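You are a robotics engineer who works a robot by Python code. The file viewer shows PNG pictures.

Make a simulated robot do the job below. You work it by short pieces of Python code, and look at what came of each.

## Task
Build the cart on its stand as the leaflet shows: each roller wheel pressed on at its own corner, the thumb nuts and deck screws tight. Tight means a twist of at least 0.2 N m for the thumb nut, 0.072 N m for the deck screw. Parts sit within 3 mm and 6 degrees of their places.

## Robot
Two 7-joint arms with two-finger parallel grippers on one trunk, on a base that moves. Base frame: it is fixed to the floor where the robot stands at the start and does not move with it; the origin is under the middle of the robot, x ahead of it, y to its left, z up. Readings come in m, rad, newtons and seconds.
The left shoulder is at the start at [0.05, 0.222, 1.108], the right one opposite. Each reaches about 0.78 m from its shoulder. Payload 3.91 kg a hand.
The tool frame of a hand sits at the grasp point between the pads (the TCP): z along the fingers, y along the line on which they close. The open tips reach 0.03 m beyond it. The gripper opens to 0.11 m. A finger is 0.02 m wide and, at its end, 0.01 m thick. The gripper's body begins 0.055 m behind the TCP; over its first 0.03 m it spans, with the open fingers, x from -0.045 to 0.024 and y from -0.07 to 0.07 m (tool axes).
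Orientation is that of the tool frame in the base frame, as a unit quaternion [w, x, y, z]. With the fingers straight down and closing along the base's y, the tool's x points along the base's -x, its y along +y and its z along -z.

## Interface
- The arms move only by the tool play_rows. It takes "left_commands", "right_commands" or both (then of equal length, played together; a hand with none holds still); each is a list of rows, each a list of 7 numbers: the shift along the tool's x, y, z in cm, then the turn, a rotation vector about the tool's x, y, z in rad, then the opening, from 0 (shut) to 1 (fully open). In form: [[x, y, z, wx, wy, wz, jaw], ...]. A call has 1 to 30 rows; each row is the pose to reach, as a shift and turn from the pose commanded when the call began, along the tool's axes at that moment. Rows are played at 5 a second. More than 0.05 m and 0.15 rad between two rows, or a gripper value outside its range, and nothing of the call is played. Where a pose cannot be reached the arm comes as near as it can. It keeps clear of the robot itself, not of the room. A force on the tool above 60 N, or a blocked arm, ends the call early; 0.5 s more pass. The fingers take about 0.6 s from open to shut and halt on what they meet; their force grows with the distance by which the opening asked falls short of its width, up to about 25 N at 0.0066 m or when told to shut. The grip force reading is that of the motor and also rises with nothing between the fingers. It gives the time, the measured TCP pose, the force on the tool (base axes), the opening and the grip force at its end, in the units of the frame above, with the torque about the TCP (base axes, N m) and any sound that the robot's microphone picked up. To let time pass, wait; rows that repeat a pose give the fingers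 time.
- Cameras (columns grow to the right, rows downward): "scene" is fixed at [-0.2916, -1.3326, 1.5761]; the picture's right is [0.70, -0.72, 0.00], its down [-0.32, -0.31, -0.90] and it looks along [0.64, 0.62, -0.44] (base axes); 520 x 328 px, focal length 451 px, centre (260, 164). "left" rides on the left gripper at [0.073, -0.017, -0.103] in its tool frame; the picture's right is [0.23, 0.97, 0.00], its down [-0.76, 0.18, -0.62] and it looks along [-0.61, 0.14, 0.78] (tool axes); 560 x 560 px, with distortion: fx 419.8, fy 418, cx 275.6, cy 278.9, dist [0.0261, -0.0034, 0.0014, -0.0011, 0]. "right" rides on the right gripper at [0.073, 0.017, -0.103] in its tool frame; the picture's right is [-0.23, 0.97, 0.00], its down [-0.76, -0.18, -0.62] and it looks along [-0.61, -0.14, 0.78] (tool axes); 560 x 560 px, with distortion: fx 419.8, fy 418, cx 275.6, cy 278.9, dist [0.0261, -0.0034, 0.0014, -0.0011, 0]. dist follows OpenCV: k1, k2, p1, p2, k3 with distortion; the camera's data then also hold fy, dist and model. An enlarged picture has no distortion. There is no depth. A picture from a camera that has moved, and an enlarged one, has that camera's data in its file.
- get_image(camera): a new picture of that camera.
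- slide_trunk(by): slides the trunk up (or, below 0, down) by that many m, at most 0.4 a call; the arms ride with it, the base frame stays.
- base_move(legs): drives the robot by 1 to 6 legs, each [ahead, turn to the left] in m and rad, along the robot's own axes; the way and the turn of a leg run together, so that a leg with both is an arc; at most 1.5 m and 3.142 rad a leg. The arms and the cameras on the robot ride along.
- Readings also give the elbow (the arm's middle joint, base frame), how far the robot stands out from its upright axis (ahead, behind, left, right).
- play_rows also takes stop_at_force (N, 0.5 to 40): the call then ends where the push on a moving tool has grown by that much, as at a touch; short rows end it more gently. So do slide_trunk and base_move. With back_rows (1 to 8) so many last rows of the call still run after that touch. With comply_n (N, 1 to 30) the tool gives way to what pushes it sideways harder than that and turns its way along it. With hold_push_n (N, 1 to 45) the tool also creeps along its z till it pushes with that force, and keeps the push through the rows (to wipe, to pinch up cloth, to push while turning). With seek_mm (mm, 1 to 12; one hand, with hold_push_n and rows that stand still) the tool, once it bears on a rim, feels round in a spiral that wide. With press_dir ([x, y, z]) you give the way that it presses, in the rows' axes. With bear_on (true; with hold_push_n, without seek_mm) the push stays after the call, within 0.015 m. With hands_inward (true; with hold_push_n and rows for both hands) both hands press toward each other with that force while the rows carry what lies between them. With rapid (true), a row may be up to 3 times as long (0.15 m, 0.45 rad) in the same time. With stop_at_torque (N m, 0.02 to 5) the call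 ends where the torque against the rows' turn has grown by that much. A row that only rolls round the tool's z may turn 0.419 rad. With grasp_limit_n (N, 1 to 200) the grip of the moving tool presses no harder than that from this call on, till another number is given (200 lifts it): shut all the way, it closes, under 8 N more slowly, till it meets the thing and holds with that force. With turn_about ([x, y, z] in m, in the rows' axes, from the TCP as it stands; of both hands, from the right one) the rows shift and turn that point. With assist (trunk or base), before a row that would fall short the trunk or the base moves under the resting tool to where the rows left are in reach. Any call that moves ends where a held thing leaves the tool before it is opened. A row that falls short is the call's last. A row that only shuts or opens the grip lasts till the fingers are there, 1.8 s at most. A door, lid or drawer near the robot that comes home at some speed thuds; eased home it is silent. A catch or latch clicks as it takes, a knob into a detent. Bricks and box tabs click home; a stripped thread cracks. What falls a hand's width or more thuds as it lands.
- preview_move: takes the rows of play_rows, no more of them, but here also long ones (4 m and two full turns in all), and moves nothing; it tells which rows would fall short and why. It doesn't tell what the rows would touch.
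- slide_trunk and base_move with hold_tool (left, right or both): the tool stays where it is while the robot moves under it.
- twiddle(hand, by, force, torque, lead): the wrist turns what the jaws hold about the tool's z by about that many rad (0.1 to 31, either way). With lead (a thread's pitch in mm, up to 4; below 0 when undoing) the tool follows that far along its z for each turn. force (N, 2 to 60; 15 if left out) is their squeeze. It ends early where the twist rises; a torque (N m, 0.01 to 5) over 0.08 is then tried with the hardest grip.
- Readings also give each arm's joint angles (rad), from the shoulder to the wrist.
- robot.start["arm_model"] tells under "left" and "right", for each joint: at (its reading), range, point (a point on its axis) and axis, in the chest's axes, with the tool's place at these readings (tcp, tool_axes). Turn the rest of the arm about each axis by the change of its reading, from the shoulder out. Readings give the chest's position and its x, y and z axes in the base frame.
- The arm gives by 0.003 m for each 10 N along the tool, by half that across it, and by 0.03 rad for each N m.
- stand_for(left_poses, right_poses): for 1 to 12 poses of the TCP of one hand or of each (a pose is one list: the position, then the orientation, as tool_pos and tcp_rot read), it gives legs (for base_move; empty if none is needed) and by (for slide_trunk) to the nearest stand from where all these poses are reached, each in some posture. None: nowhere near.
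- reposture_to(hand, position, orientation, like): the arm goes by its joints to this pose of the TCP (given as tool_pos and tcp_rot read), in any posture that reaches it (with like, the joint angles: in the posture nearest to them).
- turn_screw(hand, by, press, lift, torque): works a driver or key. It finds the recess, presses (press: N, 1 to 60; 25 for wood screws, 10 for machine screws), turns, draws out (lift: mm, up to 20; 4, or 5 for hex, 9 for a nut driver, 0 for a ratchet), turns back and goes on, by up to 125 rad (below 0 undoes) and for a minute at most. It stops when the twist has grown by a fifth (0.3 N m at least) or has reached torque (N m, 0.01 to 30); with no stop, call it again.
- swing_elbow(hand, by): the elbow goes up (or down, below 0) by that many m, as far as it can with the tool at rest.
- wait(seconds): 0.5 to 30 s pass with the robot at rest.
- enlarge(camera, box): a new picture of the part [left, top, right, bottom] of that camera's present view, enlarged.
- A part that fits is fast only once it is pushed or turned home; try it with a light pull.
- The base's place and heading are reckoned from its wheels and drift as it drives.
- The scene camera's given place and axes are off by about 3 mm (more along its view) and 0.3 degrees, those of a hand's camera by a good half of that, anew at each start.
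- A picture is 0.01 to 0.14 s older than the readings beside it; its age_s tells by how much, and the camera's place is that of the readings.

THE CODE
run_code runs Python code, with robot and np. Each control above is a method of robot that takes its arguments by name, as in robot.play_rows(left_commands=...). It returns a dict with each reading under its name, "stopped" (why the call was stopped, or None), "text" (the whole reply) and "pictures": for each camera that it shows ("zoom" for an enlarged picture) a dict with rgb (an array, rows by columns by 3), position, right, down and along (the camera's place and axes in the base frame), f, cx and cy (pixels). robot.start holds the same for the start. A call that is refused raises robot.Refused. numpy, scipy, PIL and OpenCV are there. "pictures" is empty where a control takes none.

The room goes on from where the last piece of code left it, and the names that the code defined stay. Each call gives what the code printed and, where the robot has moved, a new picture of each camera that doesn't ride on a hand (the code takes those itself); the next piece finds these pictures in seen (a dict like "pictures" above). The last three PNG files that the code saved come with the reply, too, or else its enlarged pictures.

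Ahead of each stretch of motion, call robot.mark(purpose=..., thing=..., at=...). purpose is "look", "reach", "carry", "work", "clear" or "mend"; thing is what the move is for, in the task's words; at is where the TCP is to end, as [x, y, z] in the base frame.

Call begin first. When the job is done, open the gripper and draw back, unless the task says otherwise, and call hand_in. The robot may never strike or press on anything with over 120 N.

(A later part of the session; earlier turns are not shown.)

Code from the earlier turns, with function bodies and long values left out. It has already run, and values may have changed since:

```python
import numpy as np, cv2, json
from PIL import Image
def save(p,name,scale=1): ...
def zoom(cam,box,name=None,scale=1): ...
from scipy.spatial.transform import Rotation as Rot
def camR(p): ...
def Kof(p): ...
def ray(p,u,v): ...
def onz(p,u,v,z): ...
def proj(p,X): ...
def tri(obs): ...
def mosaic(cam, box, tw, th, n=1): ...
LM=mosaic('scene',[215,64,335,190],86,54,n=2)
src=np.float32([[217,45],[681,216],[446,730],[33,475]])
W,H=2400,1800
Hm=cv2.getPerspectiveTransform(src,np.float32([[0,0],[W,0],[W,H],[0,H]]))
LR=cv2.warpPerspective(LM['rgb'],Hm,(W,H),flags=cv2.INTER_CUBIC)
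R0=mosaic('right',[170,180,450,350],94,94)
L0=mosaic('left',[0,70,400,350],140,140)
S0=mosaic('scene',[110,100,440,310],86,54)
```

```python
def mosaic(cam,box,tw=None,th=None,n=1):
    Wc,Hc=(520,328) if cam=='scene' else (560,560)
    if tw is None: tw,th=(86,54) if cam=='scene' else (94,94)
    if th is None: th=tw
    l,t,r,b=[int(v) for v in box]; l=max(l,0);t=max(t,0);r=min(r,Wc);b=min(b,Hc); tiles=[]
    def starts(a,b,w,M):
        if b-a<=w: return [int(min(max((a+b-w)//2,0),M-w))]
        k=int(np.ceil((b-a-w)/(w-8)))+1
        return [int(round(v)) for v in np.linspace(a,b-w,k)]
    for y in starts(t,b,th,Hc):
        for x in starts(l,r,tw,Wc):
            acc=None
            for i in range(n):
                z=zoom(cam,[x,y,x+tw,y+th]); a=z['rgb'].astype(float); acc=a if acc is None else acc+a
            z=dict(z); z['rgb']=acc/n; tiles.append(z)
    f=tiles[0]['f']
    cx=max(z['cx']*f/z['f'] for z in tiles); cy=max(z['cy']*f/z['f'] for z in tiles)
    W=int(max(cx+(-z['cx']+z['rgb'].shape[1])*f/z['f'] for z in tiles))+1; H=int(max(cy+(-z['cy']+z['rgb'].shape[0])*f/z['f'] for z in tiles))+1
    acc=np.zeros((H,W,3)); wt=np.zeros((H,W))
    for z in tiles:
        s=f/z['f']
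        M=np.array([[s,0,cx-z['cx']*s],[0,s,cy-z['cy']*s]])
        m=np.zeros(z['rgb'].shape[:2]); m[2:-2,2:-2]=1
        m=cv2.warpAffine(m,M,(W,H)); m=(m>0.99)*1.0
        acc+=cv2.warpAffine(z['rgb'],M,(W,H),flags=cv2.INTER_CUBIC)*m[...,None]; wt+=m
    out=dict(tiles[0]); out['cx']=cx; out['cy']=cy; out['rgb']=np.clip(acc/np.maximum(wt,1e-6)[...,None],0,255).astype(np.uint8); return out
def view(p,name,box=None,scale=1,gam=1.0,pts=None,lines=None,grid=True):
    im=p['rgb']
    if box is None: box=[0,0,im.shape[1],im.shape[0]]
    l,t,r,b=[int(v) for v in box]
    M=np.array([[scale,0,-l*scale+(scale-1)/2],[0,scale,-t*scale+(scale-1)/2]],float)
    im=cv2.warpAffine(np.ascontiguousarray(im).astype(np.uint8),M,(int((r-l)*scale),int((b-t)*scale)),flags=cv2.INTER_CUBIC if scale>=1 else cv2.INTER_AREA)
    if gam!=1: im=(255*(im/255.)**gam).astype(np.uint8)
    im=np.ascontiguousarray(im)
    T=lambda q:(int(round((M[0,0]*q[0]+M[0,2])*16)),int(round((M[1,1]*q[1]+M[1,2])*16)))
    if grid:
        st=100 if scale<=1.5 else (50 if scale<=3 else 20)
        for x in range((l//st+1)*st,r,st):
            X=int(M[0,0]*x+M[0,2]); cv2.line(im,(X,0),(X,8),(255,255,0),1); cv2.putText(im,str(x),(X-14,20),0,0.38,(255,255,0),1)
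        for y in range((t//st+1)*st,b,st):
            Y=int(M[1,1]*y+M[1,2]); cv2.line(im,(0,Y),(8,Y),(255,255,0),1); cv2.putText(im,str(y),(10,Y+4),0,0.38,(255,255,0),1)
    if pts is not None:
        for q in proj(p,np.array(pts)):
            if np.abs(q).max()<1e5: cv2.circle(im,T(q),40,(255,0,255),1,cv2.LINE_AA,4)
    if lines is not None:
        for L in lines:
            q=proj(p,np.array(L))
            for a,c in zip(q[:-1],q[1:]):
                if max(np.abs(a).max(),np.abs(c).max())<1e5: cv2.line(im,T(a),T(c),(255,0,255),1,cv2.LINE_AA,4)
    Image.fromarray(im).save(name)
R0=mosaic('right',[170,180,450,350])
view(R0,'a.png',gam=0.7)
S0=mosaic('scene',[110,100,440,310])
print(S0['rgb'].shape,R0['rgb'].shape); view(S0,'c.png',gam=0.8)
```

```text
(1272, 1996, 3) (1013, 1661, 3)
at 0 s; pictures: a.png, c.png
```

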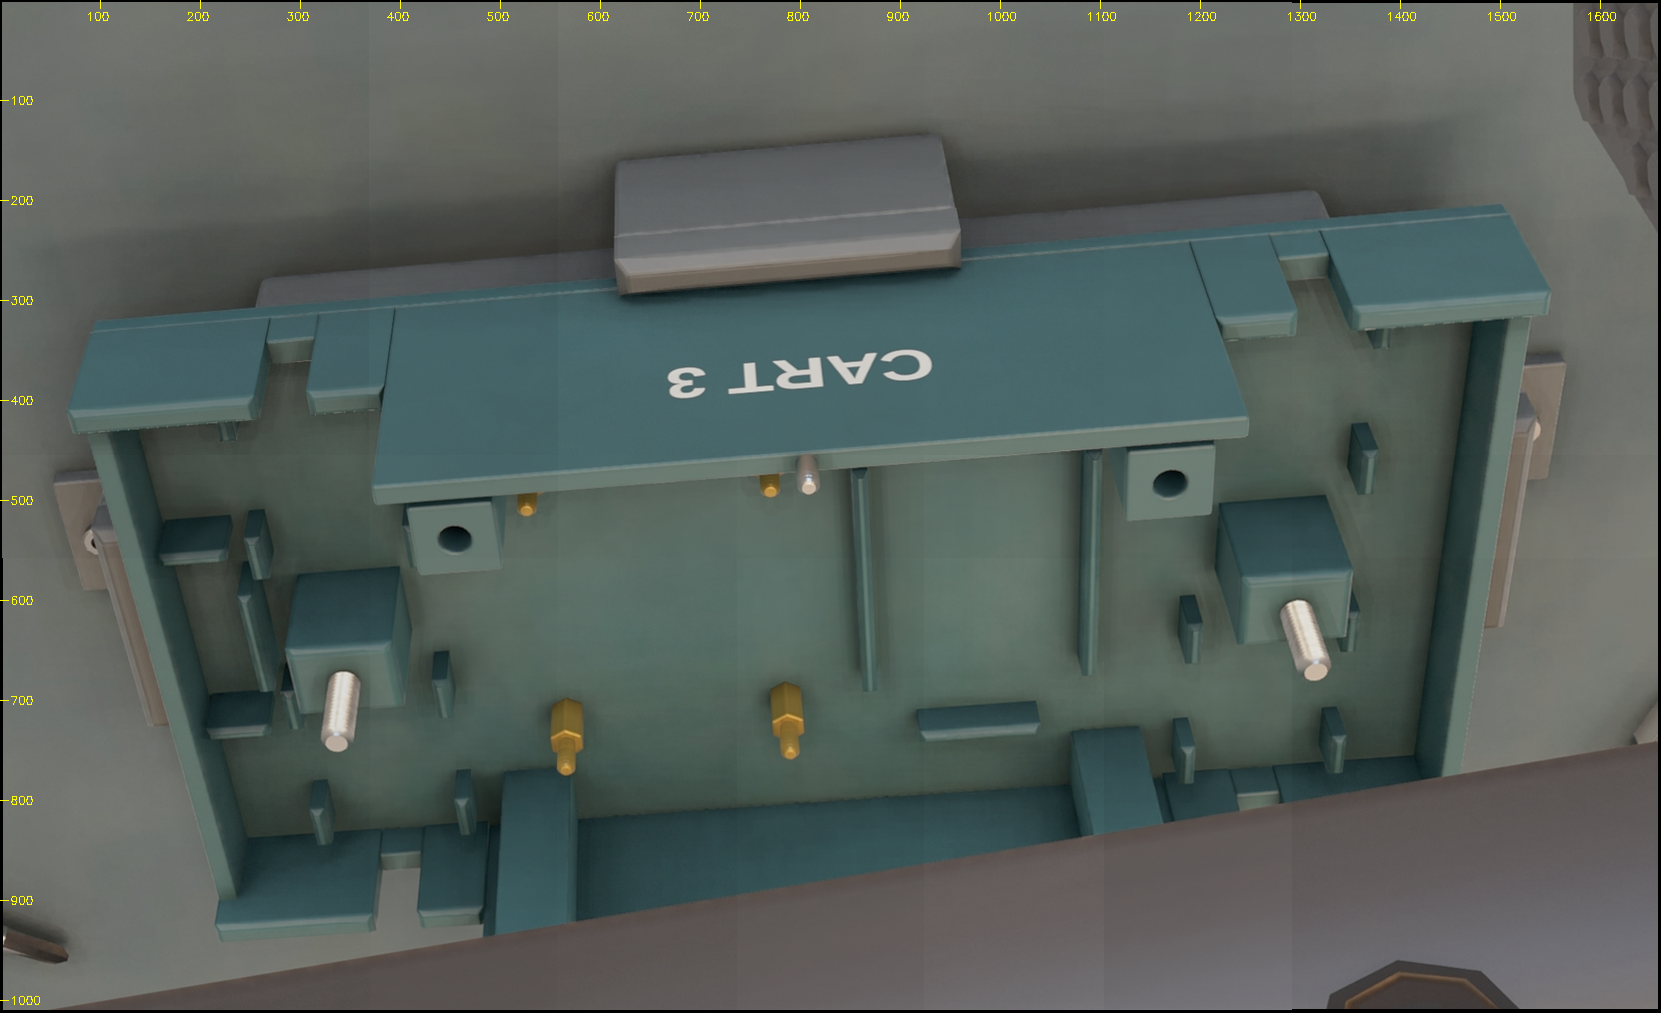

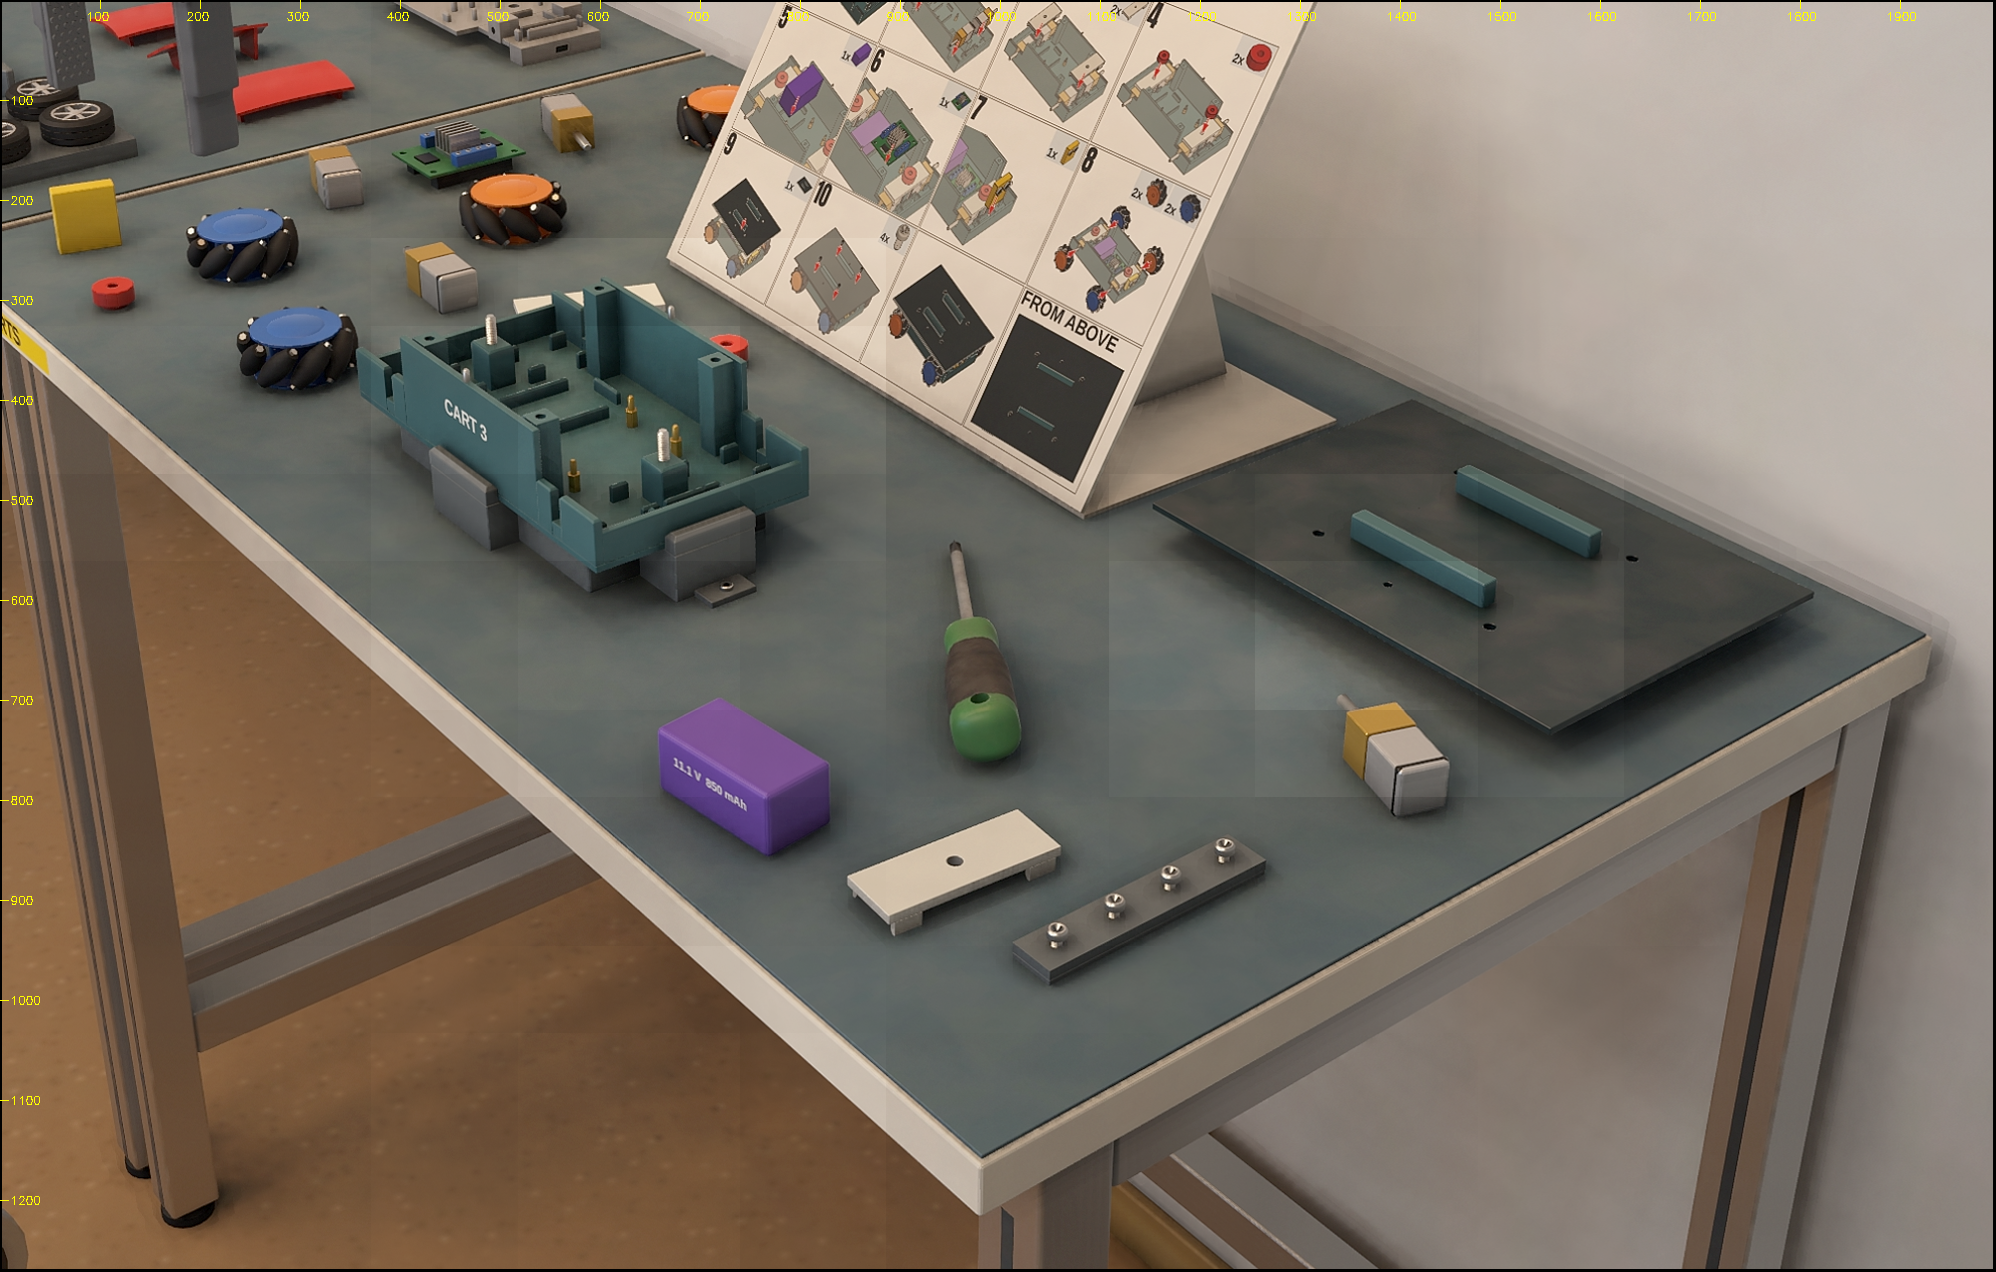

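```python
view(S0,'a.png',[340,260,830,620],3,gam=0.7)
view(S0,'b.png',[30,60,760,400],2.2,gam=0.8)
L0=mosaic('left',[0,70,400,350],140,140); view(L0,'c.png',gam=0.8)
```

```text
at 0 s; pictures: a.png, b.png, c.png
```

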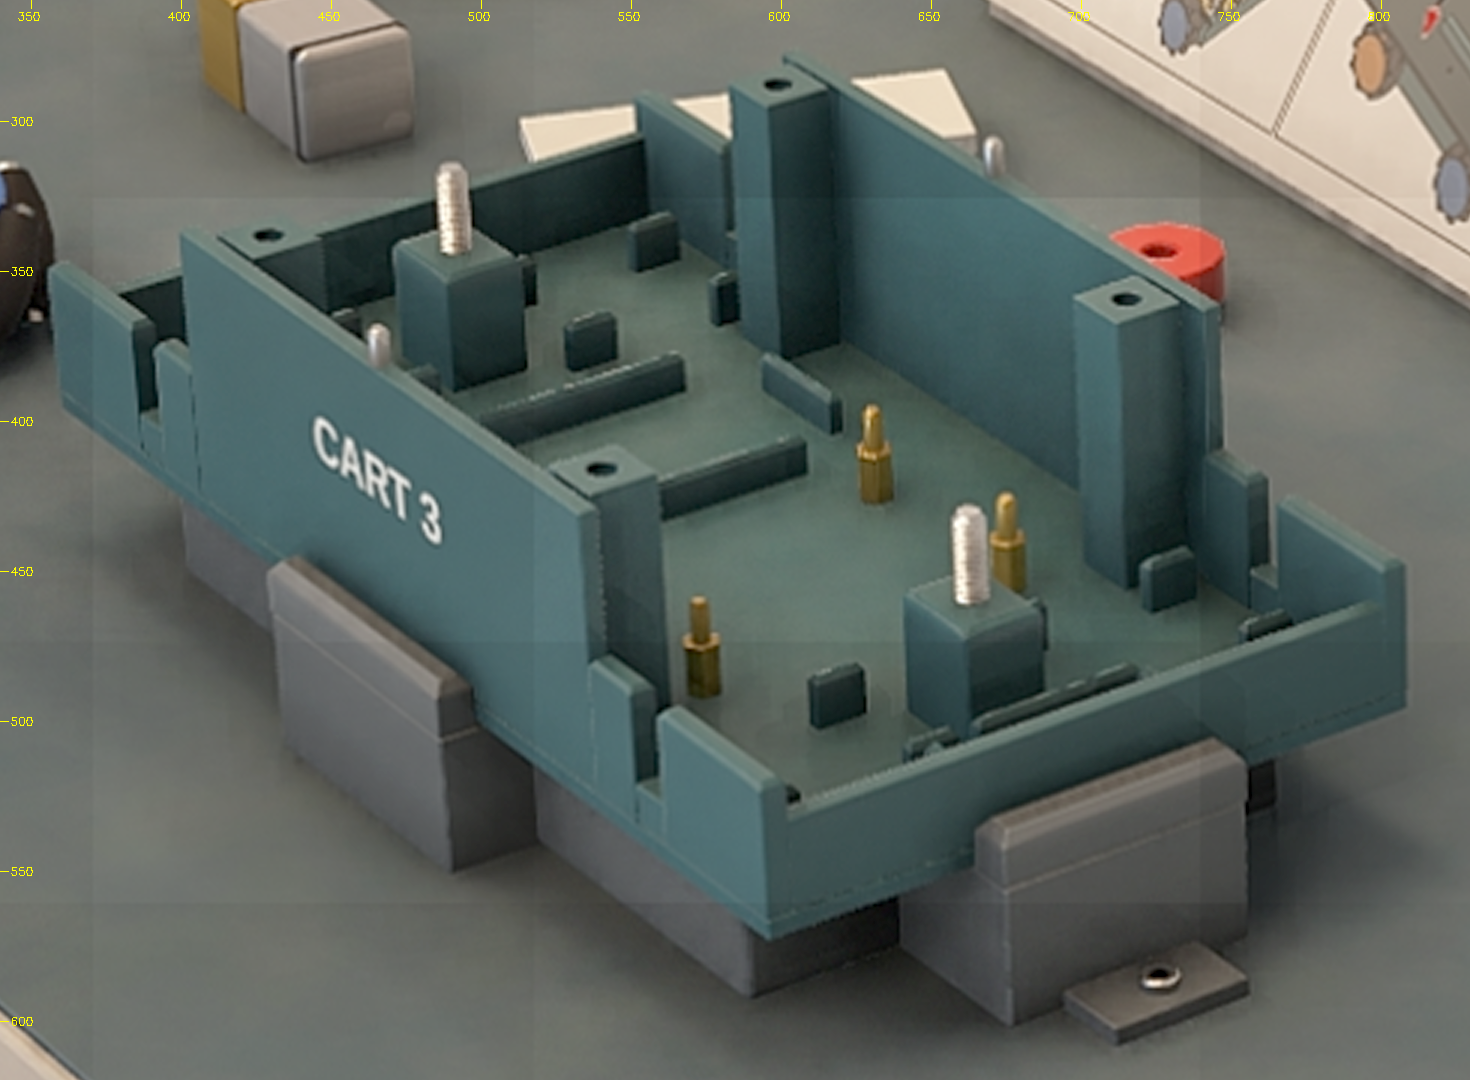

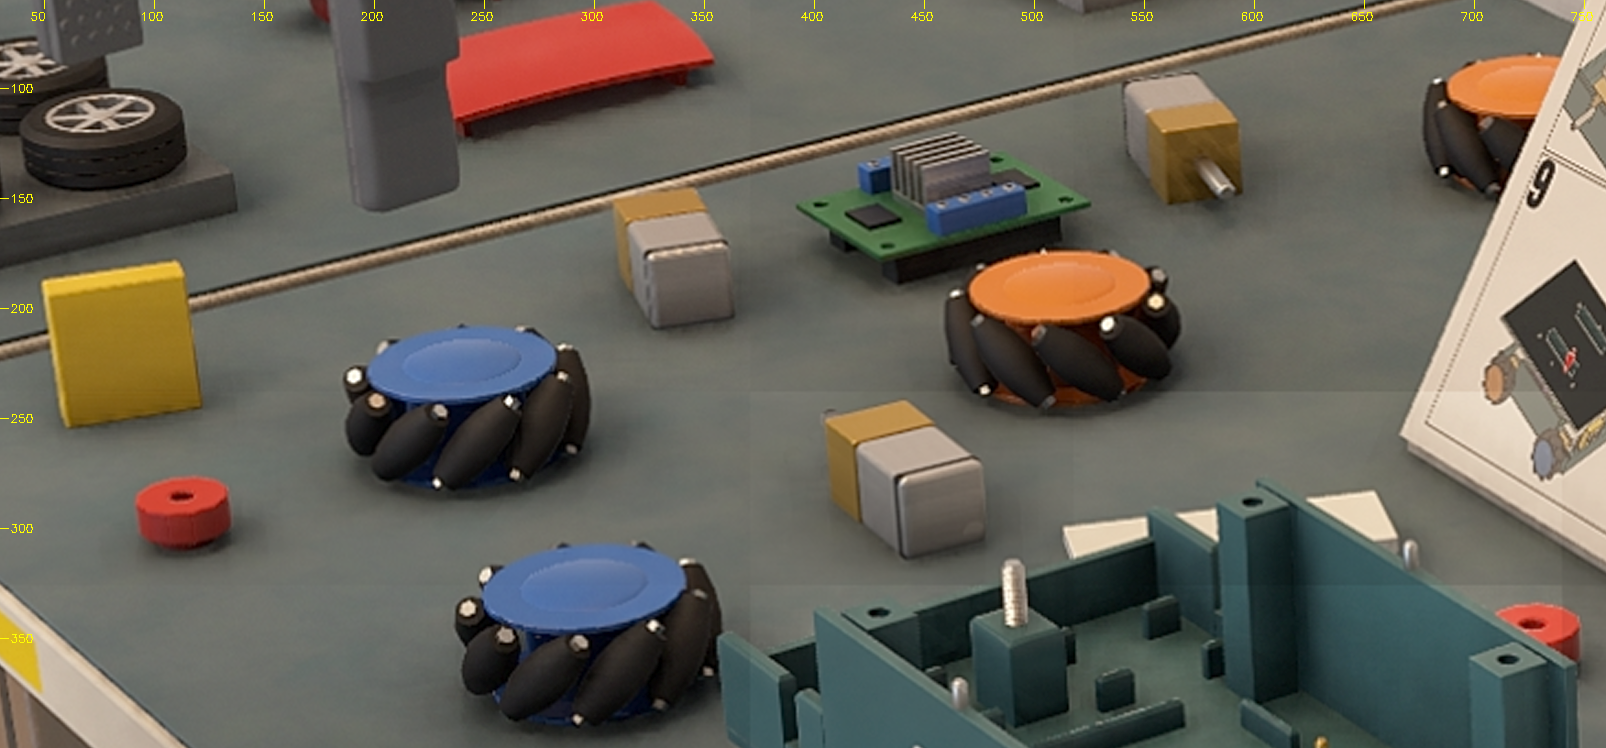

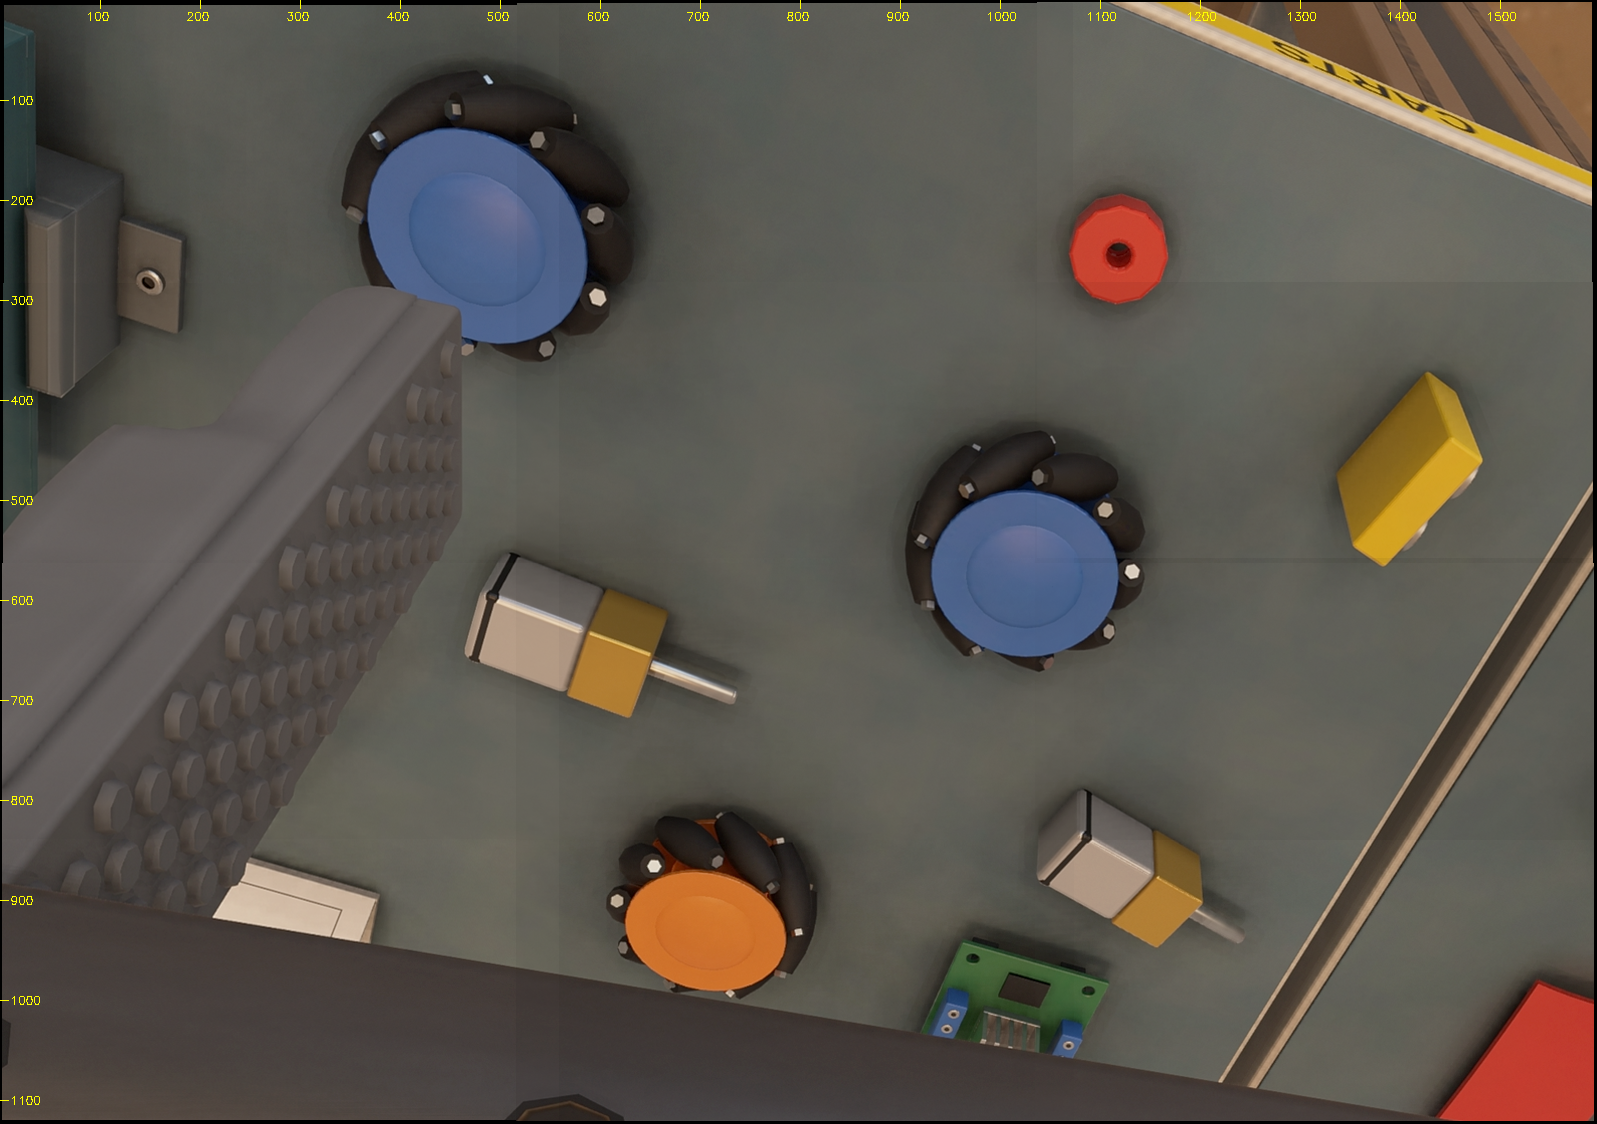

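```python
np.set_printoptions(precision=4,suppress=True,linewidth=160)
def A(x,y): return (340+(x-1)/3,260+(y-1)/3)
def B(x,y): return (30+(x-.6)/2.2,60+(y-.6)/2.2)
cor={'postNL':(A(268,235),(1170,483)),'postNR':(A(601,469),(454,539)),
'studL':(A(451,167),(1316,671)),'studR':(A(968,510),(336,742)),
'pinN':(A(378,328),(809,488)),'brassFL':(A(872,408),(790,753)),'brassFR':(A(1006,496),(566,769)),'brassNR':(A(699,600),(526,511)),
'cornerNRbot':(A(768,940),(95,321)),'cornerNLbot':(A(62,408),(1503,205)),'cornerFRtop':(A(1403,563),(219,939))}
for k,(s,r) in cor.items(): print(k,*tri([(S0,*s),(R0,*r)]))
corL={'nut':(B(182,496),(1118,255)),'blue1':(B(584,586),(477,237)),'blue2':(B(462,362),(1025,574)),'or1':(B(1060,286),(706,931)),
'bh1':(B(887,246),(972,958)),'bh2':(B(820,205),(1088,991)),
'm1a':(B(853,441),(589,630)),'m1b':(B(930,425),(568,692)),'m1c':(B(826,415),(652,652)),'m1d':(B(905,401),(630,716)),'m1e':(B(858,521),(608,588)),
'y1':(B(68,428),(1427,372)),'y2':(B(201,405),(1338,478)),'y3':(B(46,296),(1451,439)),'y4':(B(185,276),(1353,545)),
'leaf':(B(1401,437),(379,895))}
for k,(s,r) in corL.items(): print(k,*tri([(S0,*s),(L0,*r)]))
```

```text
postNL [ 0.4759 -0.2243  0.9461] [5.7, 5.7]
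postNR [ 0.4614 -0.3372  0.9446] [5.11, 5.11]
studL [ 0.5337 -0.2018  0.9323] [6.14, 6.14]
studR [ 0.5112 -0.3737  0.9308] [5.47, 5.47]
pinN [ 0.4591 -0.2793  0.9522] [5.4, 5.4]
brassFL [ 0.5533 -0.2977  0.9084] [5.94, 5.94]
brassFR [ 0.5477 -0.3407  0.908 ] [5.78, 5.78]
brassNR [ 0.4842 -0.3323  0.909 ] [5.2, 5.2]
cornerNRbot [ 0.441  -0.4008  0.8874] [4.68, 4.68]
cornerNLbot [ 0.472  -0.1588  0.8909] [5.31, 5.31]
cornerFRtop [ 0.5714 -0.4187  0.914 ] [5.54, 5.54]
nut [0.4744 0.1061 0.877 ] [3.48, 3.48]
blue1 [ 0.5031 -0.0509  0.8891] [4.43, 4.43]
blue2 [0.5646 0.1004 0.8911] [4.82, 4.82]
or1 [0.7254 0.0242 0.8878] [5.62, 5.62]
bh1 [0.7281 0.1148 0.8752] [5.19, 5.19]
bh2 [0.7343 0.1579 0.8754] [5.23, 5.23]
m1a [ 0.6154 -0.0197  0.8858] [5.11, 5.11]
m1b [ 0.6392 -0.0249  0.885 ] [4.79, 4.79]
m1c [ 0.6191 -0.0012  0.8867] [5.79, 5.79]
m1d [ 0.6441 -0.0062  0.8852] [5.13, 5.13]
m1e [ 0.6151 -0.0196  0.8612] [4.69, 4.69]
y1 [0.4901 0.1974 0.8657] [3.28, 3.28]
y2 [0.5263 0.1837 0.8656] [3.47, 3.47]
y3 [0.4897 0.1971 0.908 ] [2.95, 2.95]
y4 [0.5259 0.1827 0.9071] [3.97, 3.97]
leaf [ 0.7589 -0.0914  0.8625] [5.93, 5.93]
at 0 s; pictures: none, as the robot has not moved
```

```python
ZT=0.862
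for k,(u,v,z) in {'corner front right':(982,1157,0),'front edge':(0,308,0),'corner back right':(1925,636,0),'corner back left':(706,54,0),
 'leaflet L':(668,262,0),'leaflet R':(1085,518,0),'leaflet foot':(1335,421,0),'battery':(745,748,.032),'bar2':(955,861,.01),'s1':(1057,930,.014),'s4':(1225,846,.014),
 'motor4':(1395,738,.024),'drv tip':(955,545,.012),'drv end':(987,735,.014),'nut2':(727,343,.01),'bar1a':(513,300,.01),'bar1b':(655,284,.01),'motor3':(566,103,.024),'or2':(722,98,.028),
 'deck1':(1153,507,.015),'deck2':(1550,728,.015),'deck3':(1813,594,.015),'deck4':(1412,400,.015)}.items(): print(k,onz(S0,u,v,ZT+z))
print('legs',onz(S0,188,1220,0))
st=robot.start
Rp=robot.get_image(camera='right')['pictures']['right']; Lp=robot.get_image(camera='left')['pictures']['left']
def q2R(q): return Rot.from_quat([q[1],q[2],q[3],q[0]]).as_matrix()
def R2q(R): x,y,z,w=Rot.from_matrix(R).as_quat(); return [float(w),float(x),float(y),float(z)]
for h,p in (('left',Lp),('right',Rp)):
    R=q2R(st[h+'_tcp_rot']); print(h,R.T@(p['position']-np.array(st[h+'_tool_pos'])),(R.T@camR(p)).T)
print('edge R',onz(Rp,0,153,ZT),onz(Rp,560,99,ZT),'edge L',onz(Lp,120,2,ZT),onz(Lp,435,136,ZT),onz(Lp,310,340,ZT))
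z=zoom('scene',[0,100,260,328],'a.png',2)
print(st['text'])
print([m for m in dir(robot) if not m.startswith('_')])
```

```text
corner front right [ 0.2947 -0.8031  0.862 ]
front edge [0.4273 0.1575 0.862 ]
corner back right [ 0.896  -0.8877  0.862 ]
corner back left [1.0559 0.1942 0.862 ]
leaflet L [ 0.7666 -0.0893  0.862 ]
leaflet R [ 0.696 -0.508  0.862]
leaflet foot [ 0.8834 -0.5363  0.862 ]
battery [ 0.3869 -0.5739  0.894 ]
bar2 [ 0.4129 -0.678   0.872 ]
s1 [ 0.4036 -0.7445  0.876 ]
s4 [ 0.498 -0.758  0.876]
motor4 [ 0.6054 -0.7704  0.886 ]
drv tip [ 0.6105 -0.4922  0.874 ]
drv end [ 0.4896 -0.626   0.876 ]
nut2 [ 0.6963 -0.2233  0.872 ]
bar1a [ 0.6457 -0.0817  0.872 ]
bar1b [ 0.7233 -0.1267  0.872 ]
motor3 [0.869  0.1367 0.886 ]
or2 [0.9473 0.0553 0.89  ]
deck1 [ 0.7095 -0.5434  0.877 ]
deck2 [ 0.6737 -0.8096  0.877 ]
deck3 [ 0.87   -0.8385  0.877 ]
deck4 [ 0.9109 -0.5689  0.877 ]
legs [0.5033 0.2459 0.    ]
left [ 0.0714 -0.0161 -0.1047] [[ 0.2253  0.9743 -0.0007]
 [-0.7615  0.1757 -0.6239]
 [-0.6077  0.1411  0.7815]]
right [ 0.0718  0.0171 -0.1031] [[-0.2253  0.9743  0.0025]
 [-0.7617 -0.1745 -0.624 ]
 [-0.6075 -0.1425  0.7814]]
edge R [ 0.3225 -0.5495  0.862 ] [ 0.3918 -0.0314  0.862 ] edge L [ 0.3959 -0.0561  0.862 ] [0.4413 0.2681 0.862 ] [0.7743 0.2264 0.862 ]
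time: 0.0
left_tool_pos: [0.3956, 0.0839, 1.2016]
left_tcp_rot: [0.0, -0.001, 1.0, -0.001]
left_ft_force: [0.4, -0.4, 1.4]
left_torque: [0.02, 0.0, -0.01]
left_finger_gap: 0.1099
left_finger_force: 0.0
left_joint angles: [2.128, 0.393, -1.375, 1.435, -1.07, 2.011, -1.93]
left_elbow: [0.2893, 0.3177, 1.2597]
right_tool_pos: [0.2985, -0.2706, 1.1564]
right_tcp_rot: [0.0, 0.001, 1.0, 0.001]
right_ft_force: [0.1, -0.5, 0.0]
right_torque: [0.0, -0.03, 0.03]
right_finger_gap: 0.1102
right_finger_force: 0.0
right_joint angles: [-0.051, 2.243, 0.611, 2.009, -0.737, 1.676, -2.423]
right_elbow: [0.0776, -0.4458, 1.3006]
trunk travel left (down, up): [-0.35, 0.132]
robot x, y, heading: [0.0007, 0.004, -0.001]
stands out: [0.44, 0.293, 0.385, 0.523]
chest position: [0.0, 0.0002, 1.1078]
chest axes: [[1.0, 0.0, 0.0], [0.0, 1.0, 0.0], [0.0, 0.0, 1.0]]
['Refused', 'start']
at 0 s; pictures: a.png
```

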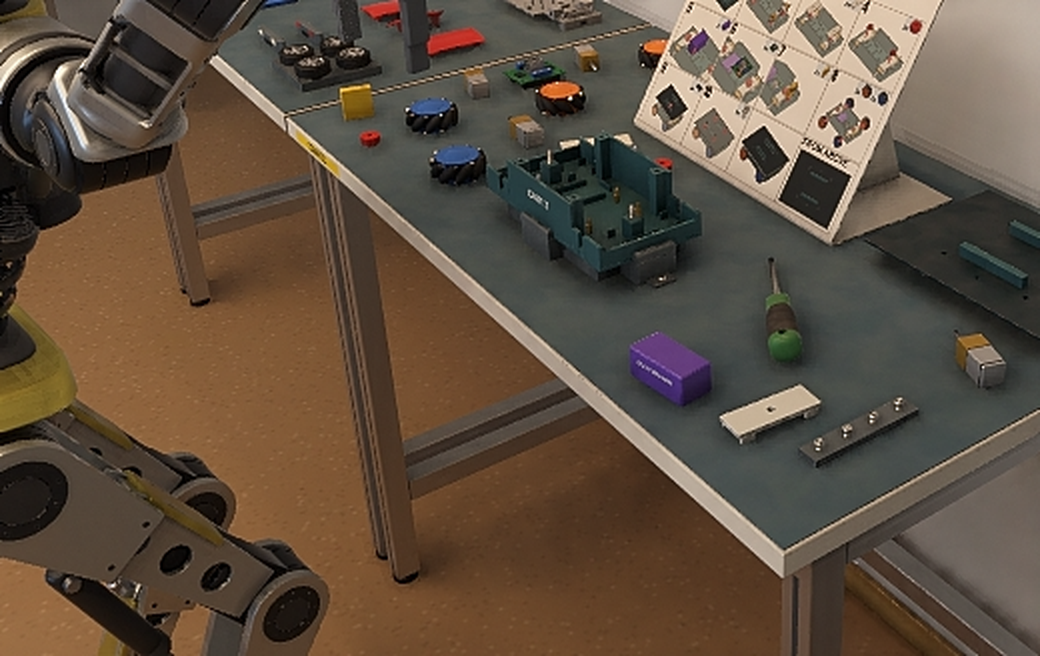

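```python
SB=mosaic('scene',[0,0,180,328],130,82); view(SB,'a.png',gam=0.7)
Sp=robot.get_image(camera='scene')['pictures']['scene']
for (u,v) in [(19,185),(14,160),(6,170),(3,195),(10,205),(19,230),(18,240),(37,258),(58,272),(82,305),(113,308),(70,275)]:
    o,d=ray(Sp,u,v); t=-(o[:2]@d[:2])/(d[:2]@d[:2]); P=o+t*d
    print((u,v),'closest',P,np.linalg.norm(P[:2]),' y=0:',o+d*(-o[1]/d[1]),' y=-.12:',o+d*((-.12-o[1])/d[1]))
G=mosaic('scene',[70,0,170,130]); view(G,'b.png',gam=0.7,scale=1.5)
```

```text
(19, 185) closest [ 0.0484 -0.0125  0.9305] 0.0500032177780454  y=0: [0.0516 0.     0.9244]  y=-.12: [ 0.0207 -0.12    0.9831]
(14, 160) closest [ 0.0526 -0.0137  1.0114] 0.05437500528389304  y=0: [0.0562 0.     1.0055]  y=-.12: [ 0.0249 -0.12    1.0569]
(6, 170) closest [ 0.0273 -0.0066  0.9859] 0.028114764224634516  y=0: [0.0289 0.     0.9829]  y=-.12: [ 0.0001 -0.12    1.0364]
(3, 195) closest [ 0.0033 -0.0007  0.9106] 0.0033661579664237603  y=0: [0.0034 0.     0.9102]  y=-.12: [-0.0231 -0.12    0.9702]
(10, 205) closest [ 0.0131 -0.003   0.8731] 0.01346462165093958  y=0: [0.0138 0.     0.8715]  y=-.12: [-0.0137 -0.12    0.9349]
(19, 230) closest [ 0.0176 -0.0041  0.7821] 0.01809608860866715  y=0: [0.0186 0.     0.7796]  y=-.12: [-0.0094 -0.12    0.8513]
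(18, 240) closest [ 0.0079 -0.0018  0.7487] 0.008087155628641884  y=0: [0.0083 0.     0.7476]  y=-.12: [-0.0187 -0.12    0.8222]
(37, 258) closest [ 0.0437 -0.0111  0.6644] 0.04506365754909596  y=0: [0.0465 0.     0.6568]  y=-.12: [ 0.016  -0.12    0.7396]
(58, 272) closest [ 0.09   -0.0263  0.5887] 0.09375271514189386  y=0: [0.0977 0.     0.5688]  y=-.12: [ 0.0626 -0.12    0.6595]
(82, 305) closest [ 0.1347 -0.0446  0.4252] 0.1419236249094787  y=0: [0.1495 0.     0.3853]  y=-.12: [ 0.1098 -0.12    0.4925]
(113, 308) closest [ 0.2218 -0.0918  0.3824] 0.2400048853871887  y=0: [0.2597 0.     0.2942]  y=-.12: [ 0.2101 -0.12    0.4096]
(70, 275) closest [ 0.1208 -0.0385  0.5645] 0.1268121620537585  y=0: [0.1331 0.     0.5344]  y=-.12: [ 0.0949 -0.12    0.6282]
at 0 s; pictures: a.png, b.png
```

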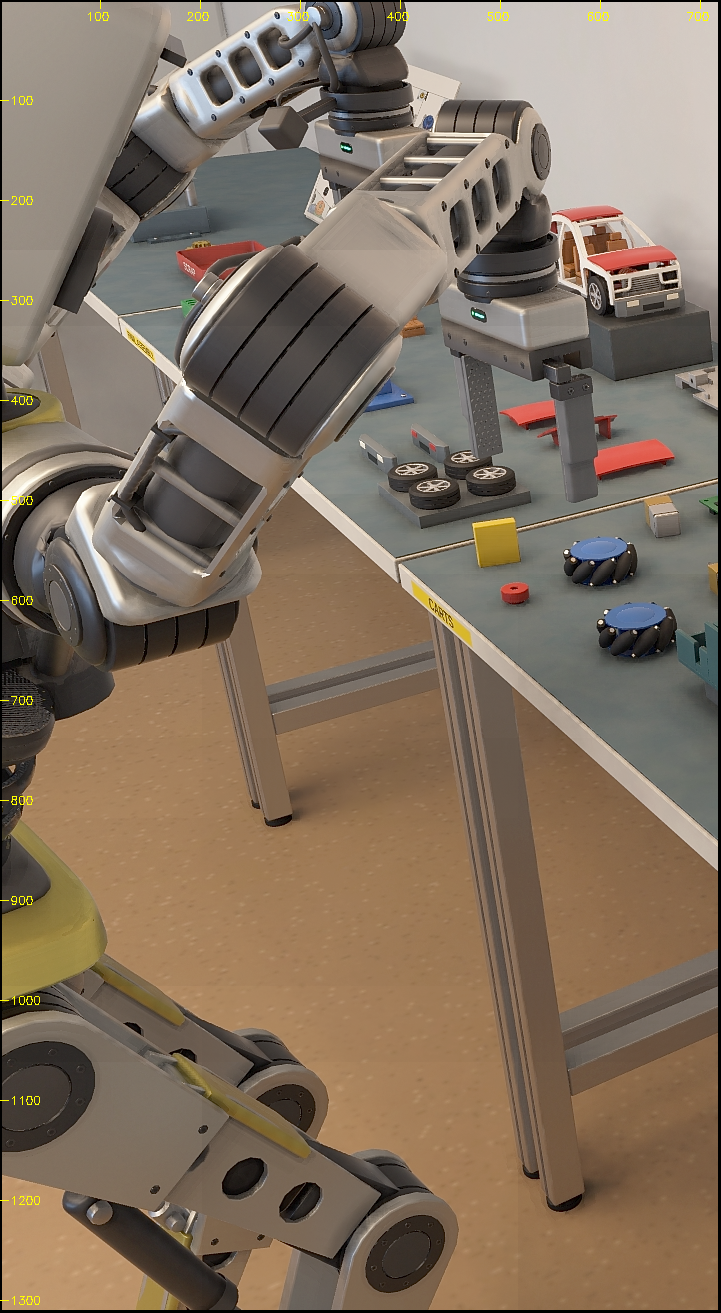

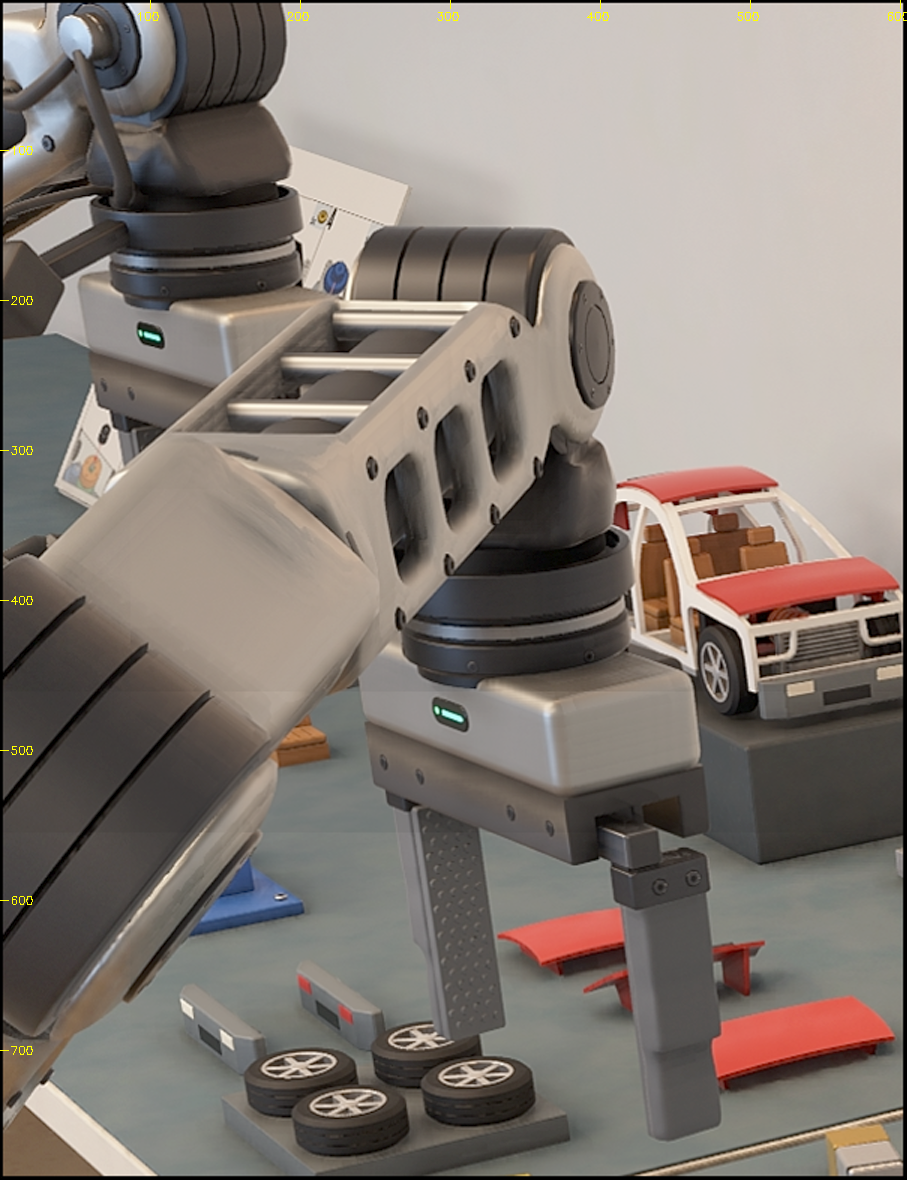

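```python
from scipy.optimize import least_squares
AM=robot.start['arm_model']
def rv(v): return Rot.from_rotvec(v).as_matrix()
def _rot(a,t):
    c,s=np.cos(t),np.sin(t); x,y,z=a; C=1-c
    return np.array([[c+x*x*C,x*y*C-z*s,x*z*C+y*s],[y*x*C+z*s,c+y*y*C,y*z*C-x*s],[z*x*C-y*s,z*y*C+x*s,c+z*z*C]])
_AM={h:dict(at=np.array(AM[h]['at']),P=np.array(AM[h]['point']),A=np.array(AM[h]['axis'])/np.linalg.norm(AM[h]['axis'],axis=1)[:,None],t=np.array(AM[h]['tcp']),R=Rot.from_matrix(np.array(AM[h]['tool_axes']).T).as_matrix(),rng=np.array(AM[h]['range'])) for h in AM}
def fk(h,q):
    m=_AM[h]; R=np.eye(3); t=np.zeros(3); Ps=[];As=[]
    for i in range(7):
        Ps.append(R@m['P'][i]+t); As.append(R@m['A'][i])
        Ri=_rot(m['A'][i],q[i]-m['at'][i]); ti=m['P'][i]-Ri@m['P'][i]
        t=R@ti+t; R=R@Ri
    return R@m['t']+t,R@m['R'],np.array(Ps),np.array(As)
def ik(h,p,R,q0,it=80,marg=0.05):
    q=np.array(q0,float); rng=_AM[h]['rng']; mid=rng.mean(1); half=(rng[:,1]-rng[:,0])/2
    for k in range(it):
        t,Rc,Ps,As=fk(h,q); e=np.r_[p-t,0.2*Rot.from_matrix(R@Rc.T).as_rotvec()]
        J=np.vstack([np.cross(As,t-Ps).T,0.2*As.T])
        x=(q-mid)/half; w=1/(1+30*x**8); Jw=J*w
        Ji=(Jw.T@np.linalg.inv(Jw@J.T+1e-5*np.eye(6)))
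        dq=Ji@e; 
        if k<it-10: dq+=(np.eye(7)-Ji@J)@(-0.1*x**5)
        dq*=min(1,0.3/max(np.abs(dq).max(),1e-9))
        q=np.clip(q+dq,rng[:,0]+marg,rng[:,1]-marg)
        if np.abs(dq).max()<2e-4: break
    t,Rc,Ps,As=fk(h,q); return q,np.linalg.norm(np.r_[p-t,0.2*Rot.from_matrix(R@Rc.T).as_rotvec()]),Ps
def Rz(a): return rv([0,0,a])
def Rx(a): return rv([a,0,0])
def Ry(a): return rv([0,a,0])
RD=np.diag([-1.,1,-1])
def down(yaw): return Rz(yaw)@RD
d2r=np.pi/180
TY=-7.5*d2r; TO=np.array([0.295,-0.803])
def uv2xy(u,v): return TO+Rz(TY)[:2,:2]@np.array([u,v])
def xy2uv(x,y): return Rz(-TY)[:2,:2]@(np.array([x,y])-TO)
def tochest(p,R,stand):
    x,y,th,z=stand; Q=Rz(th).T; return Q@(np.array(p)-np.array([x,y,z])),Q@R
def chk(h,p,R,stand,q0=None):
    pc,Rc=tochest(p,R,stand); best=None
    for q in ([q0] if q0 is not None else [_AM[h]['at'],_AM['right']['at'] if h=='right' else np.array([0.3,1.5,-0.6,1.8,0.7,1.5,0]),np.array([1.2,1.0,0.5 if h=='right' else -0.5,1,0,1.5,0])]):
        r=ik(h,pc,Rc,q)
        if best is None or r[1]<best[1]-1e-4: best=r
    return best
for h in ('left','right'): print(fk(h,st[h+'_joint angles'])[0]+st['chest position'],st[h+'_tool_pos'])
q=_AM['left']['at'].copy(); q[3]=0.035; Ps=fk('left',q)[2]; print('max reach',np.linalg.norm(Ps[5]-Ps[1]))
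for q4 in (0.2,0.4,0.6,0.8): q[3]=q4; Ps=fk('left',q)[2]; print(q4,np.linalg.norm(Ps[5]-Ps[1]))
def P7(p,R): return [float(v) for v in p]+R2q(R)
r=robot.stand_for(left_poses=[P7([0.865,0.135,0.9],down(TY-np.pi/2)),P7([0.52,-0.2,0.93],down(TY))]); print(r['text'])
r=robot.stand_for(right_poses=[P7([0.79,-0.69,0.91],down(TY+np.pi/2)),P7([0.52,-0.29,0.99],down(TY+np.pi/2))]); print(r['text'])
```

```text
[0.3949 0.0847 1.202 ] [0.3956, 0.0839, 1.2016]
[ 0.2991 -0.27    1.1558] [0.2985, -0.2706, 1.1564]
max reach 0.5861881622084497
0.2 0.5866424451452238
0.4 0.5818462538010883
0.6 0.5712380923170733
0.8 0.5549240479783544
legs: [[0.225, 0.0], [0.0, -0.524]]
by: 0.0
legs: [[0.0, -1.19], [0.4039, 0.0], [0.0, 1.714]]
by: 0.0
at 0 s; pictures: scene
```

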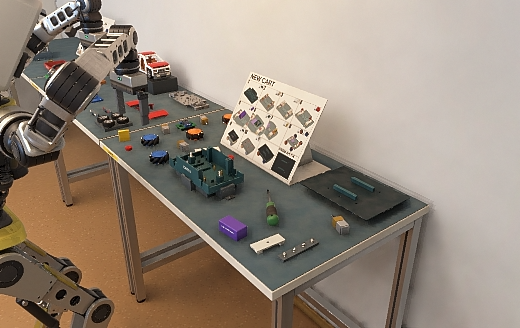

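```python
Lt={'m1':(0.628,-0.03),'m2':(0.68,0.15),'m3':(0.862,0.135),'bar1':(0.68,-0.115),'board':(0.76,0.13),'FL':tuple(uv2xy(0.19,0.627)),'FR':tuple(uv2xy(0.19,0.453)),'nut2':(0.69,-0.225)}
Rt={'m4':(0.60,-0.77),'bar2':(0.41,-0.68),'FL':tuple(uv2xy(0.19,0.627)),'scr':(0.5,-0.76),'nut2':(0.69,-0.225),'deck':(0.79,-0.69)}
def dists(u,v,th):
    b=uv2xy(u,v); Q=Rz(th+TY)[:2,:2]; sl=b+Q@[0.05,0.222]; sr=b+Q@[0.05,-0.222]
    return {k:round(float(np.linalg.norm(np.array(p)-sl)),3) for k,p in Lt.items()},{k:round(float(np.linalg.norm(np.array(p)-sr)),3) for k,p in Rt.items()}
for s in [(-0.17,0.62,-10),(-0.15,0.6,-10),(-0.15,0.6,0),(-0.15,0.58,-15),(-0.18,0.58,-20),(-0.18,0.58,25),(-0.15,0.58,25),(-0.15,0.6,30)]:
    print(s,uv2xy(s[0],s[1]),*dists(s[0],s[1],s[2]*d2r),sep='\n   ')
```

```text
(-0.17, 0.62, -10)
   [ 0.2074 -0.1661]
   {'m1': 0.312, 'm2': 0.378, 'm3': 0.55, 'bar1': 0.387, 'board': 0.449, 'FL': 0.34, 'FR': 0.465, 'nut2': 0.448}
   {'m4': 0.558, 'bar2': 0.363, 'FL': 0.421, 'scr': 0.482, 'nut2': 0.529, 'deck': 0.671}
(-0.15, 0.6, -10)
   [ 0.2246 -0.1886]
   {'m1': 0.291, 'm2': 0.369, 'm3': 0.538, 'bar1': 0.363, 'board': 0.438, 'FL': 0.312, 'FR': 0.437, 'nut2': 0.421}
   {'m4': 0.53, 'bar2': 0.334, 'FL': 0.416, 'scr': 0.453, 'nut2': 0.521, 'deck': 0.646}
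(-0.15, 0.6, 0)
   [ 0.2246 -0.1886]
   {'m1': 0.329, 'm2': 0.397, 'm3': 0.57, 'bar1': 0.402, 'board': 0.469, 'FL': 0.349, 'FR': 0.469, 'nut2': 0.461}
   {'m4': 0.502, 'bar2': 0.312, 'FL': 0.382, 'scr': 0.429, 'nut2': 0.484, 'deck': 0.61}
(-0.15, 0.58, -15)
   [ 0.222  -0.2084]
   {'m1': 0.275, 'm2': 0.37, 'm3': 0.533, 'bar1': 0.34, 'board': 0.434, 'FL': 0.281, 'FR': 0.403, 'nut2': 0.393}
   {'m4': 0.536, 'bar2': 0.336, 'FL': 0.444, 'scr': 0.456, 'nut2': 0.548, 'deck': 0.659}
(-0.18, 0.58, -20)
   [ 0.1922 -0.2045]
   {'m1': 0.289, 'm2': 0.386, 'm3': 0.549, 'bar1': 0.351, 'board': 0.451, 'FL': 0.286, 'FR': 0.403, 'nut2': 0.401}
   {'m4': 0.58, 'bar2': 0.376, 'FL': 0.483, 'scr': 0.496, 'nut2': 0.591, 'deck': 0.708}
(-0.18, 0.58, 25)
   [ 0.1922 -0.2045]
   {'m1': 0.458, 'm2': 0.523, 'm3': 0.698, 'bar1': 0.525, 'board': 0.597, 'FL': 0.454, 'FR': 0.545, 'nut2': 0.573}
   {'m4': 0.471, 'bar2': 0.297, 'FL': 0.324, 'scr': 0.408, 'nut2': 0.422, 'deck': 0.563}
(-0.15, 0.58, 25)
   [ 0.222  -0.2084]
   {'m1': 0.428, 'm2': 0.495, 'm3': 0.669, 'bar1': 0.495, 'board': 0.568, 'FL': 0.426, 'FR': 0.522, 'nut2': 0.545}
   {'m4': 0.45, 'bar2': 0.285, 'FL': 0.303, 'scr': 0.391, 'nut2': 0.397, 'deck': 0.536}
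(-0.15, 0.6, 30)
   [ 0.2246 -0.1886]
   {'m1': 0.447, 'm2': 0.507, 'm3': 0.683, 'bar1': 0.517, 'board': 0.582, 'FL': 0.45, 'FR': 0.547, 'nut2': 0.568}
   {'m4': 0.465, 'bar2': 0.31, 'FL': 0.269, 'scr': 0.412, 'nut2': 0.366, 'deck': 0.537}
at 0 s; pictures: none, as the robot has not moved
```

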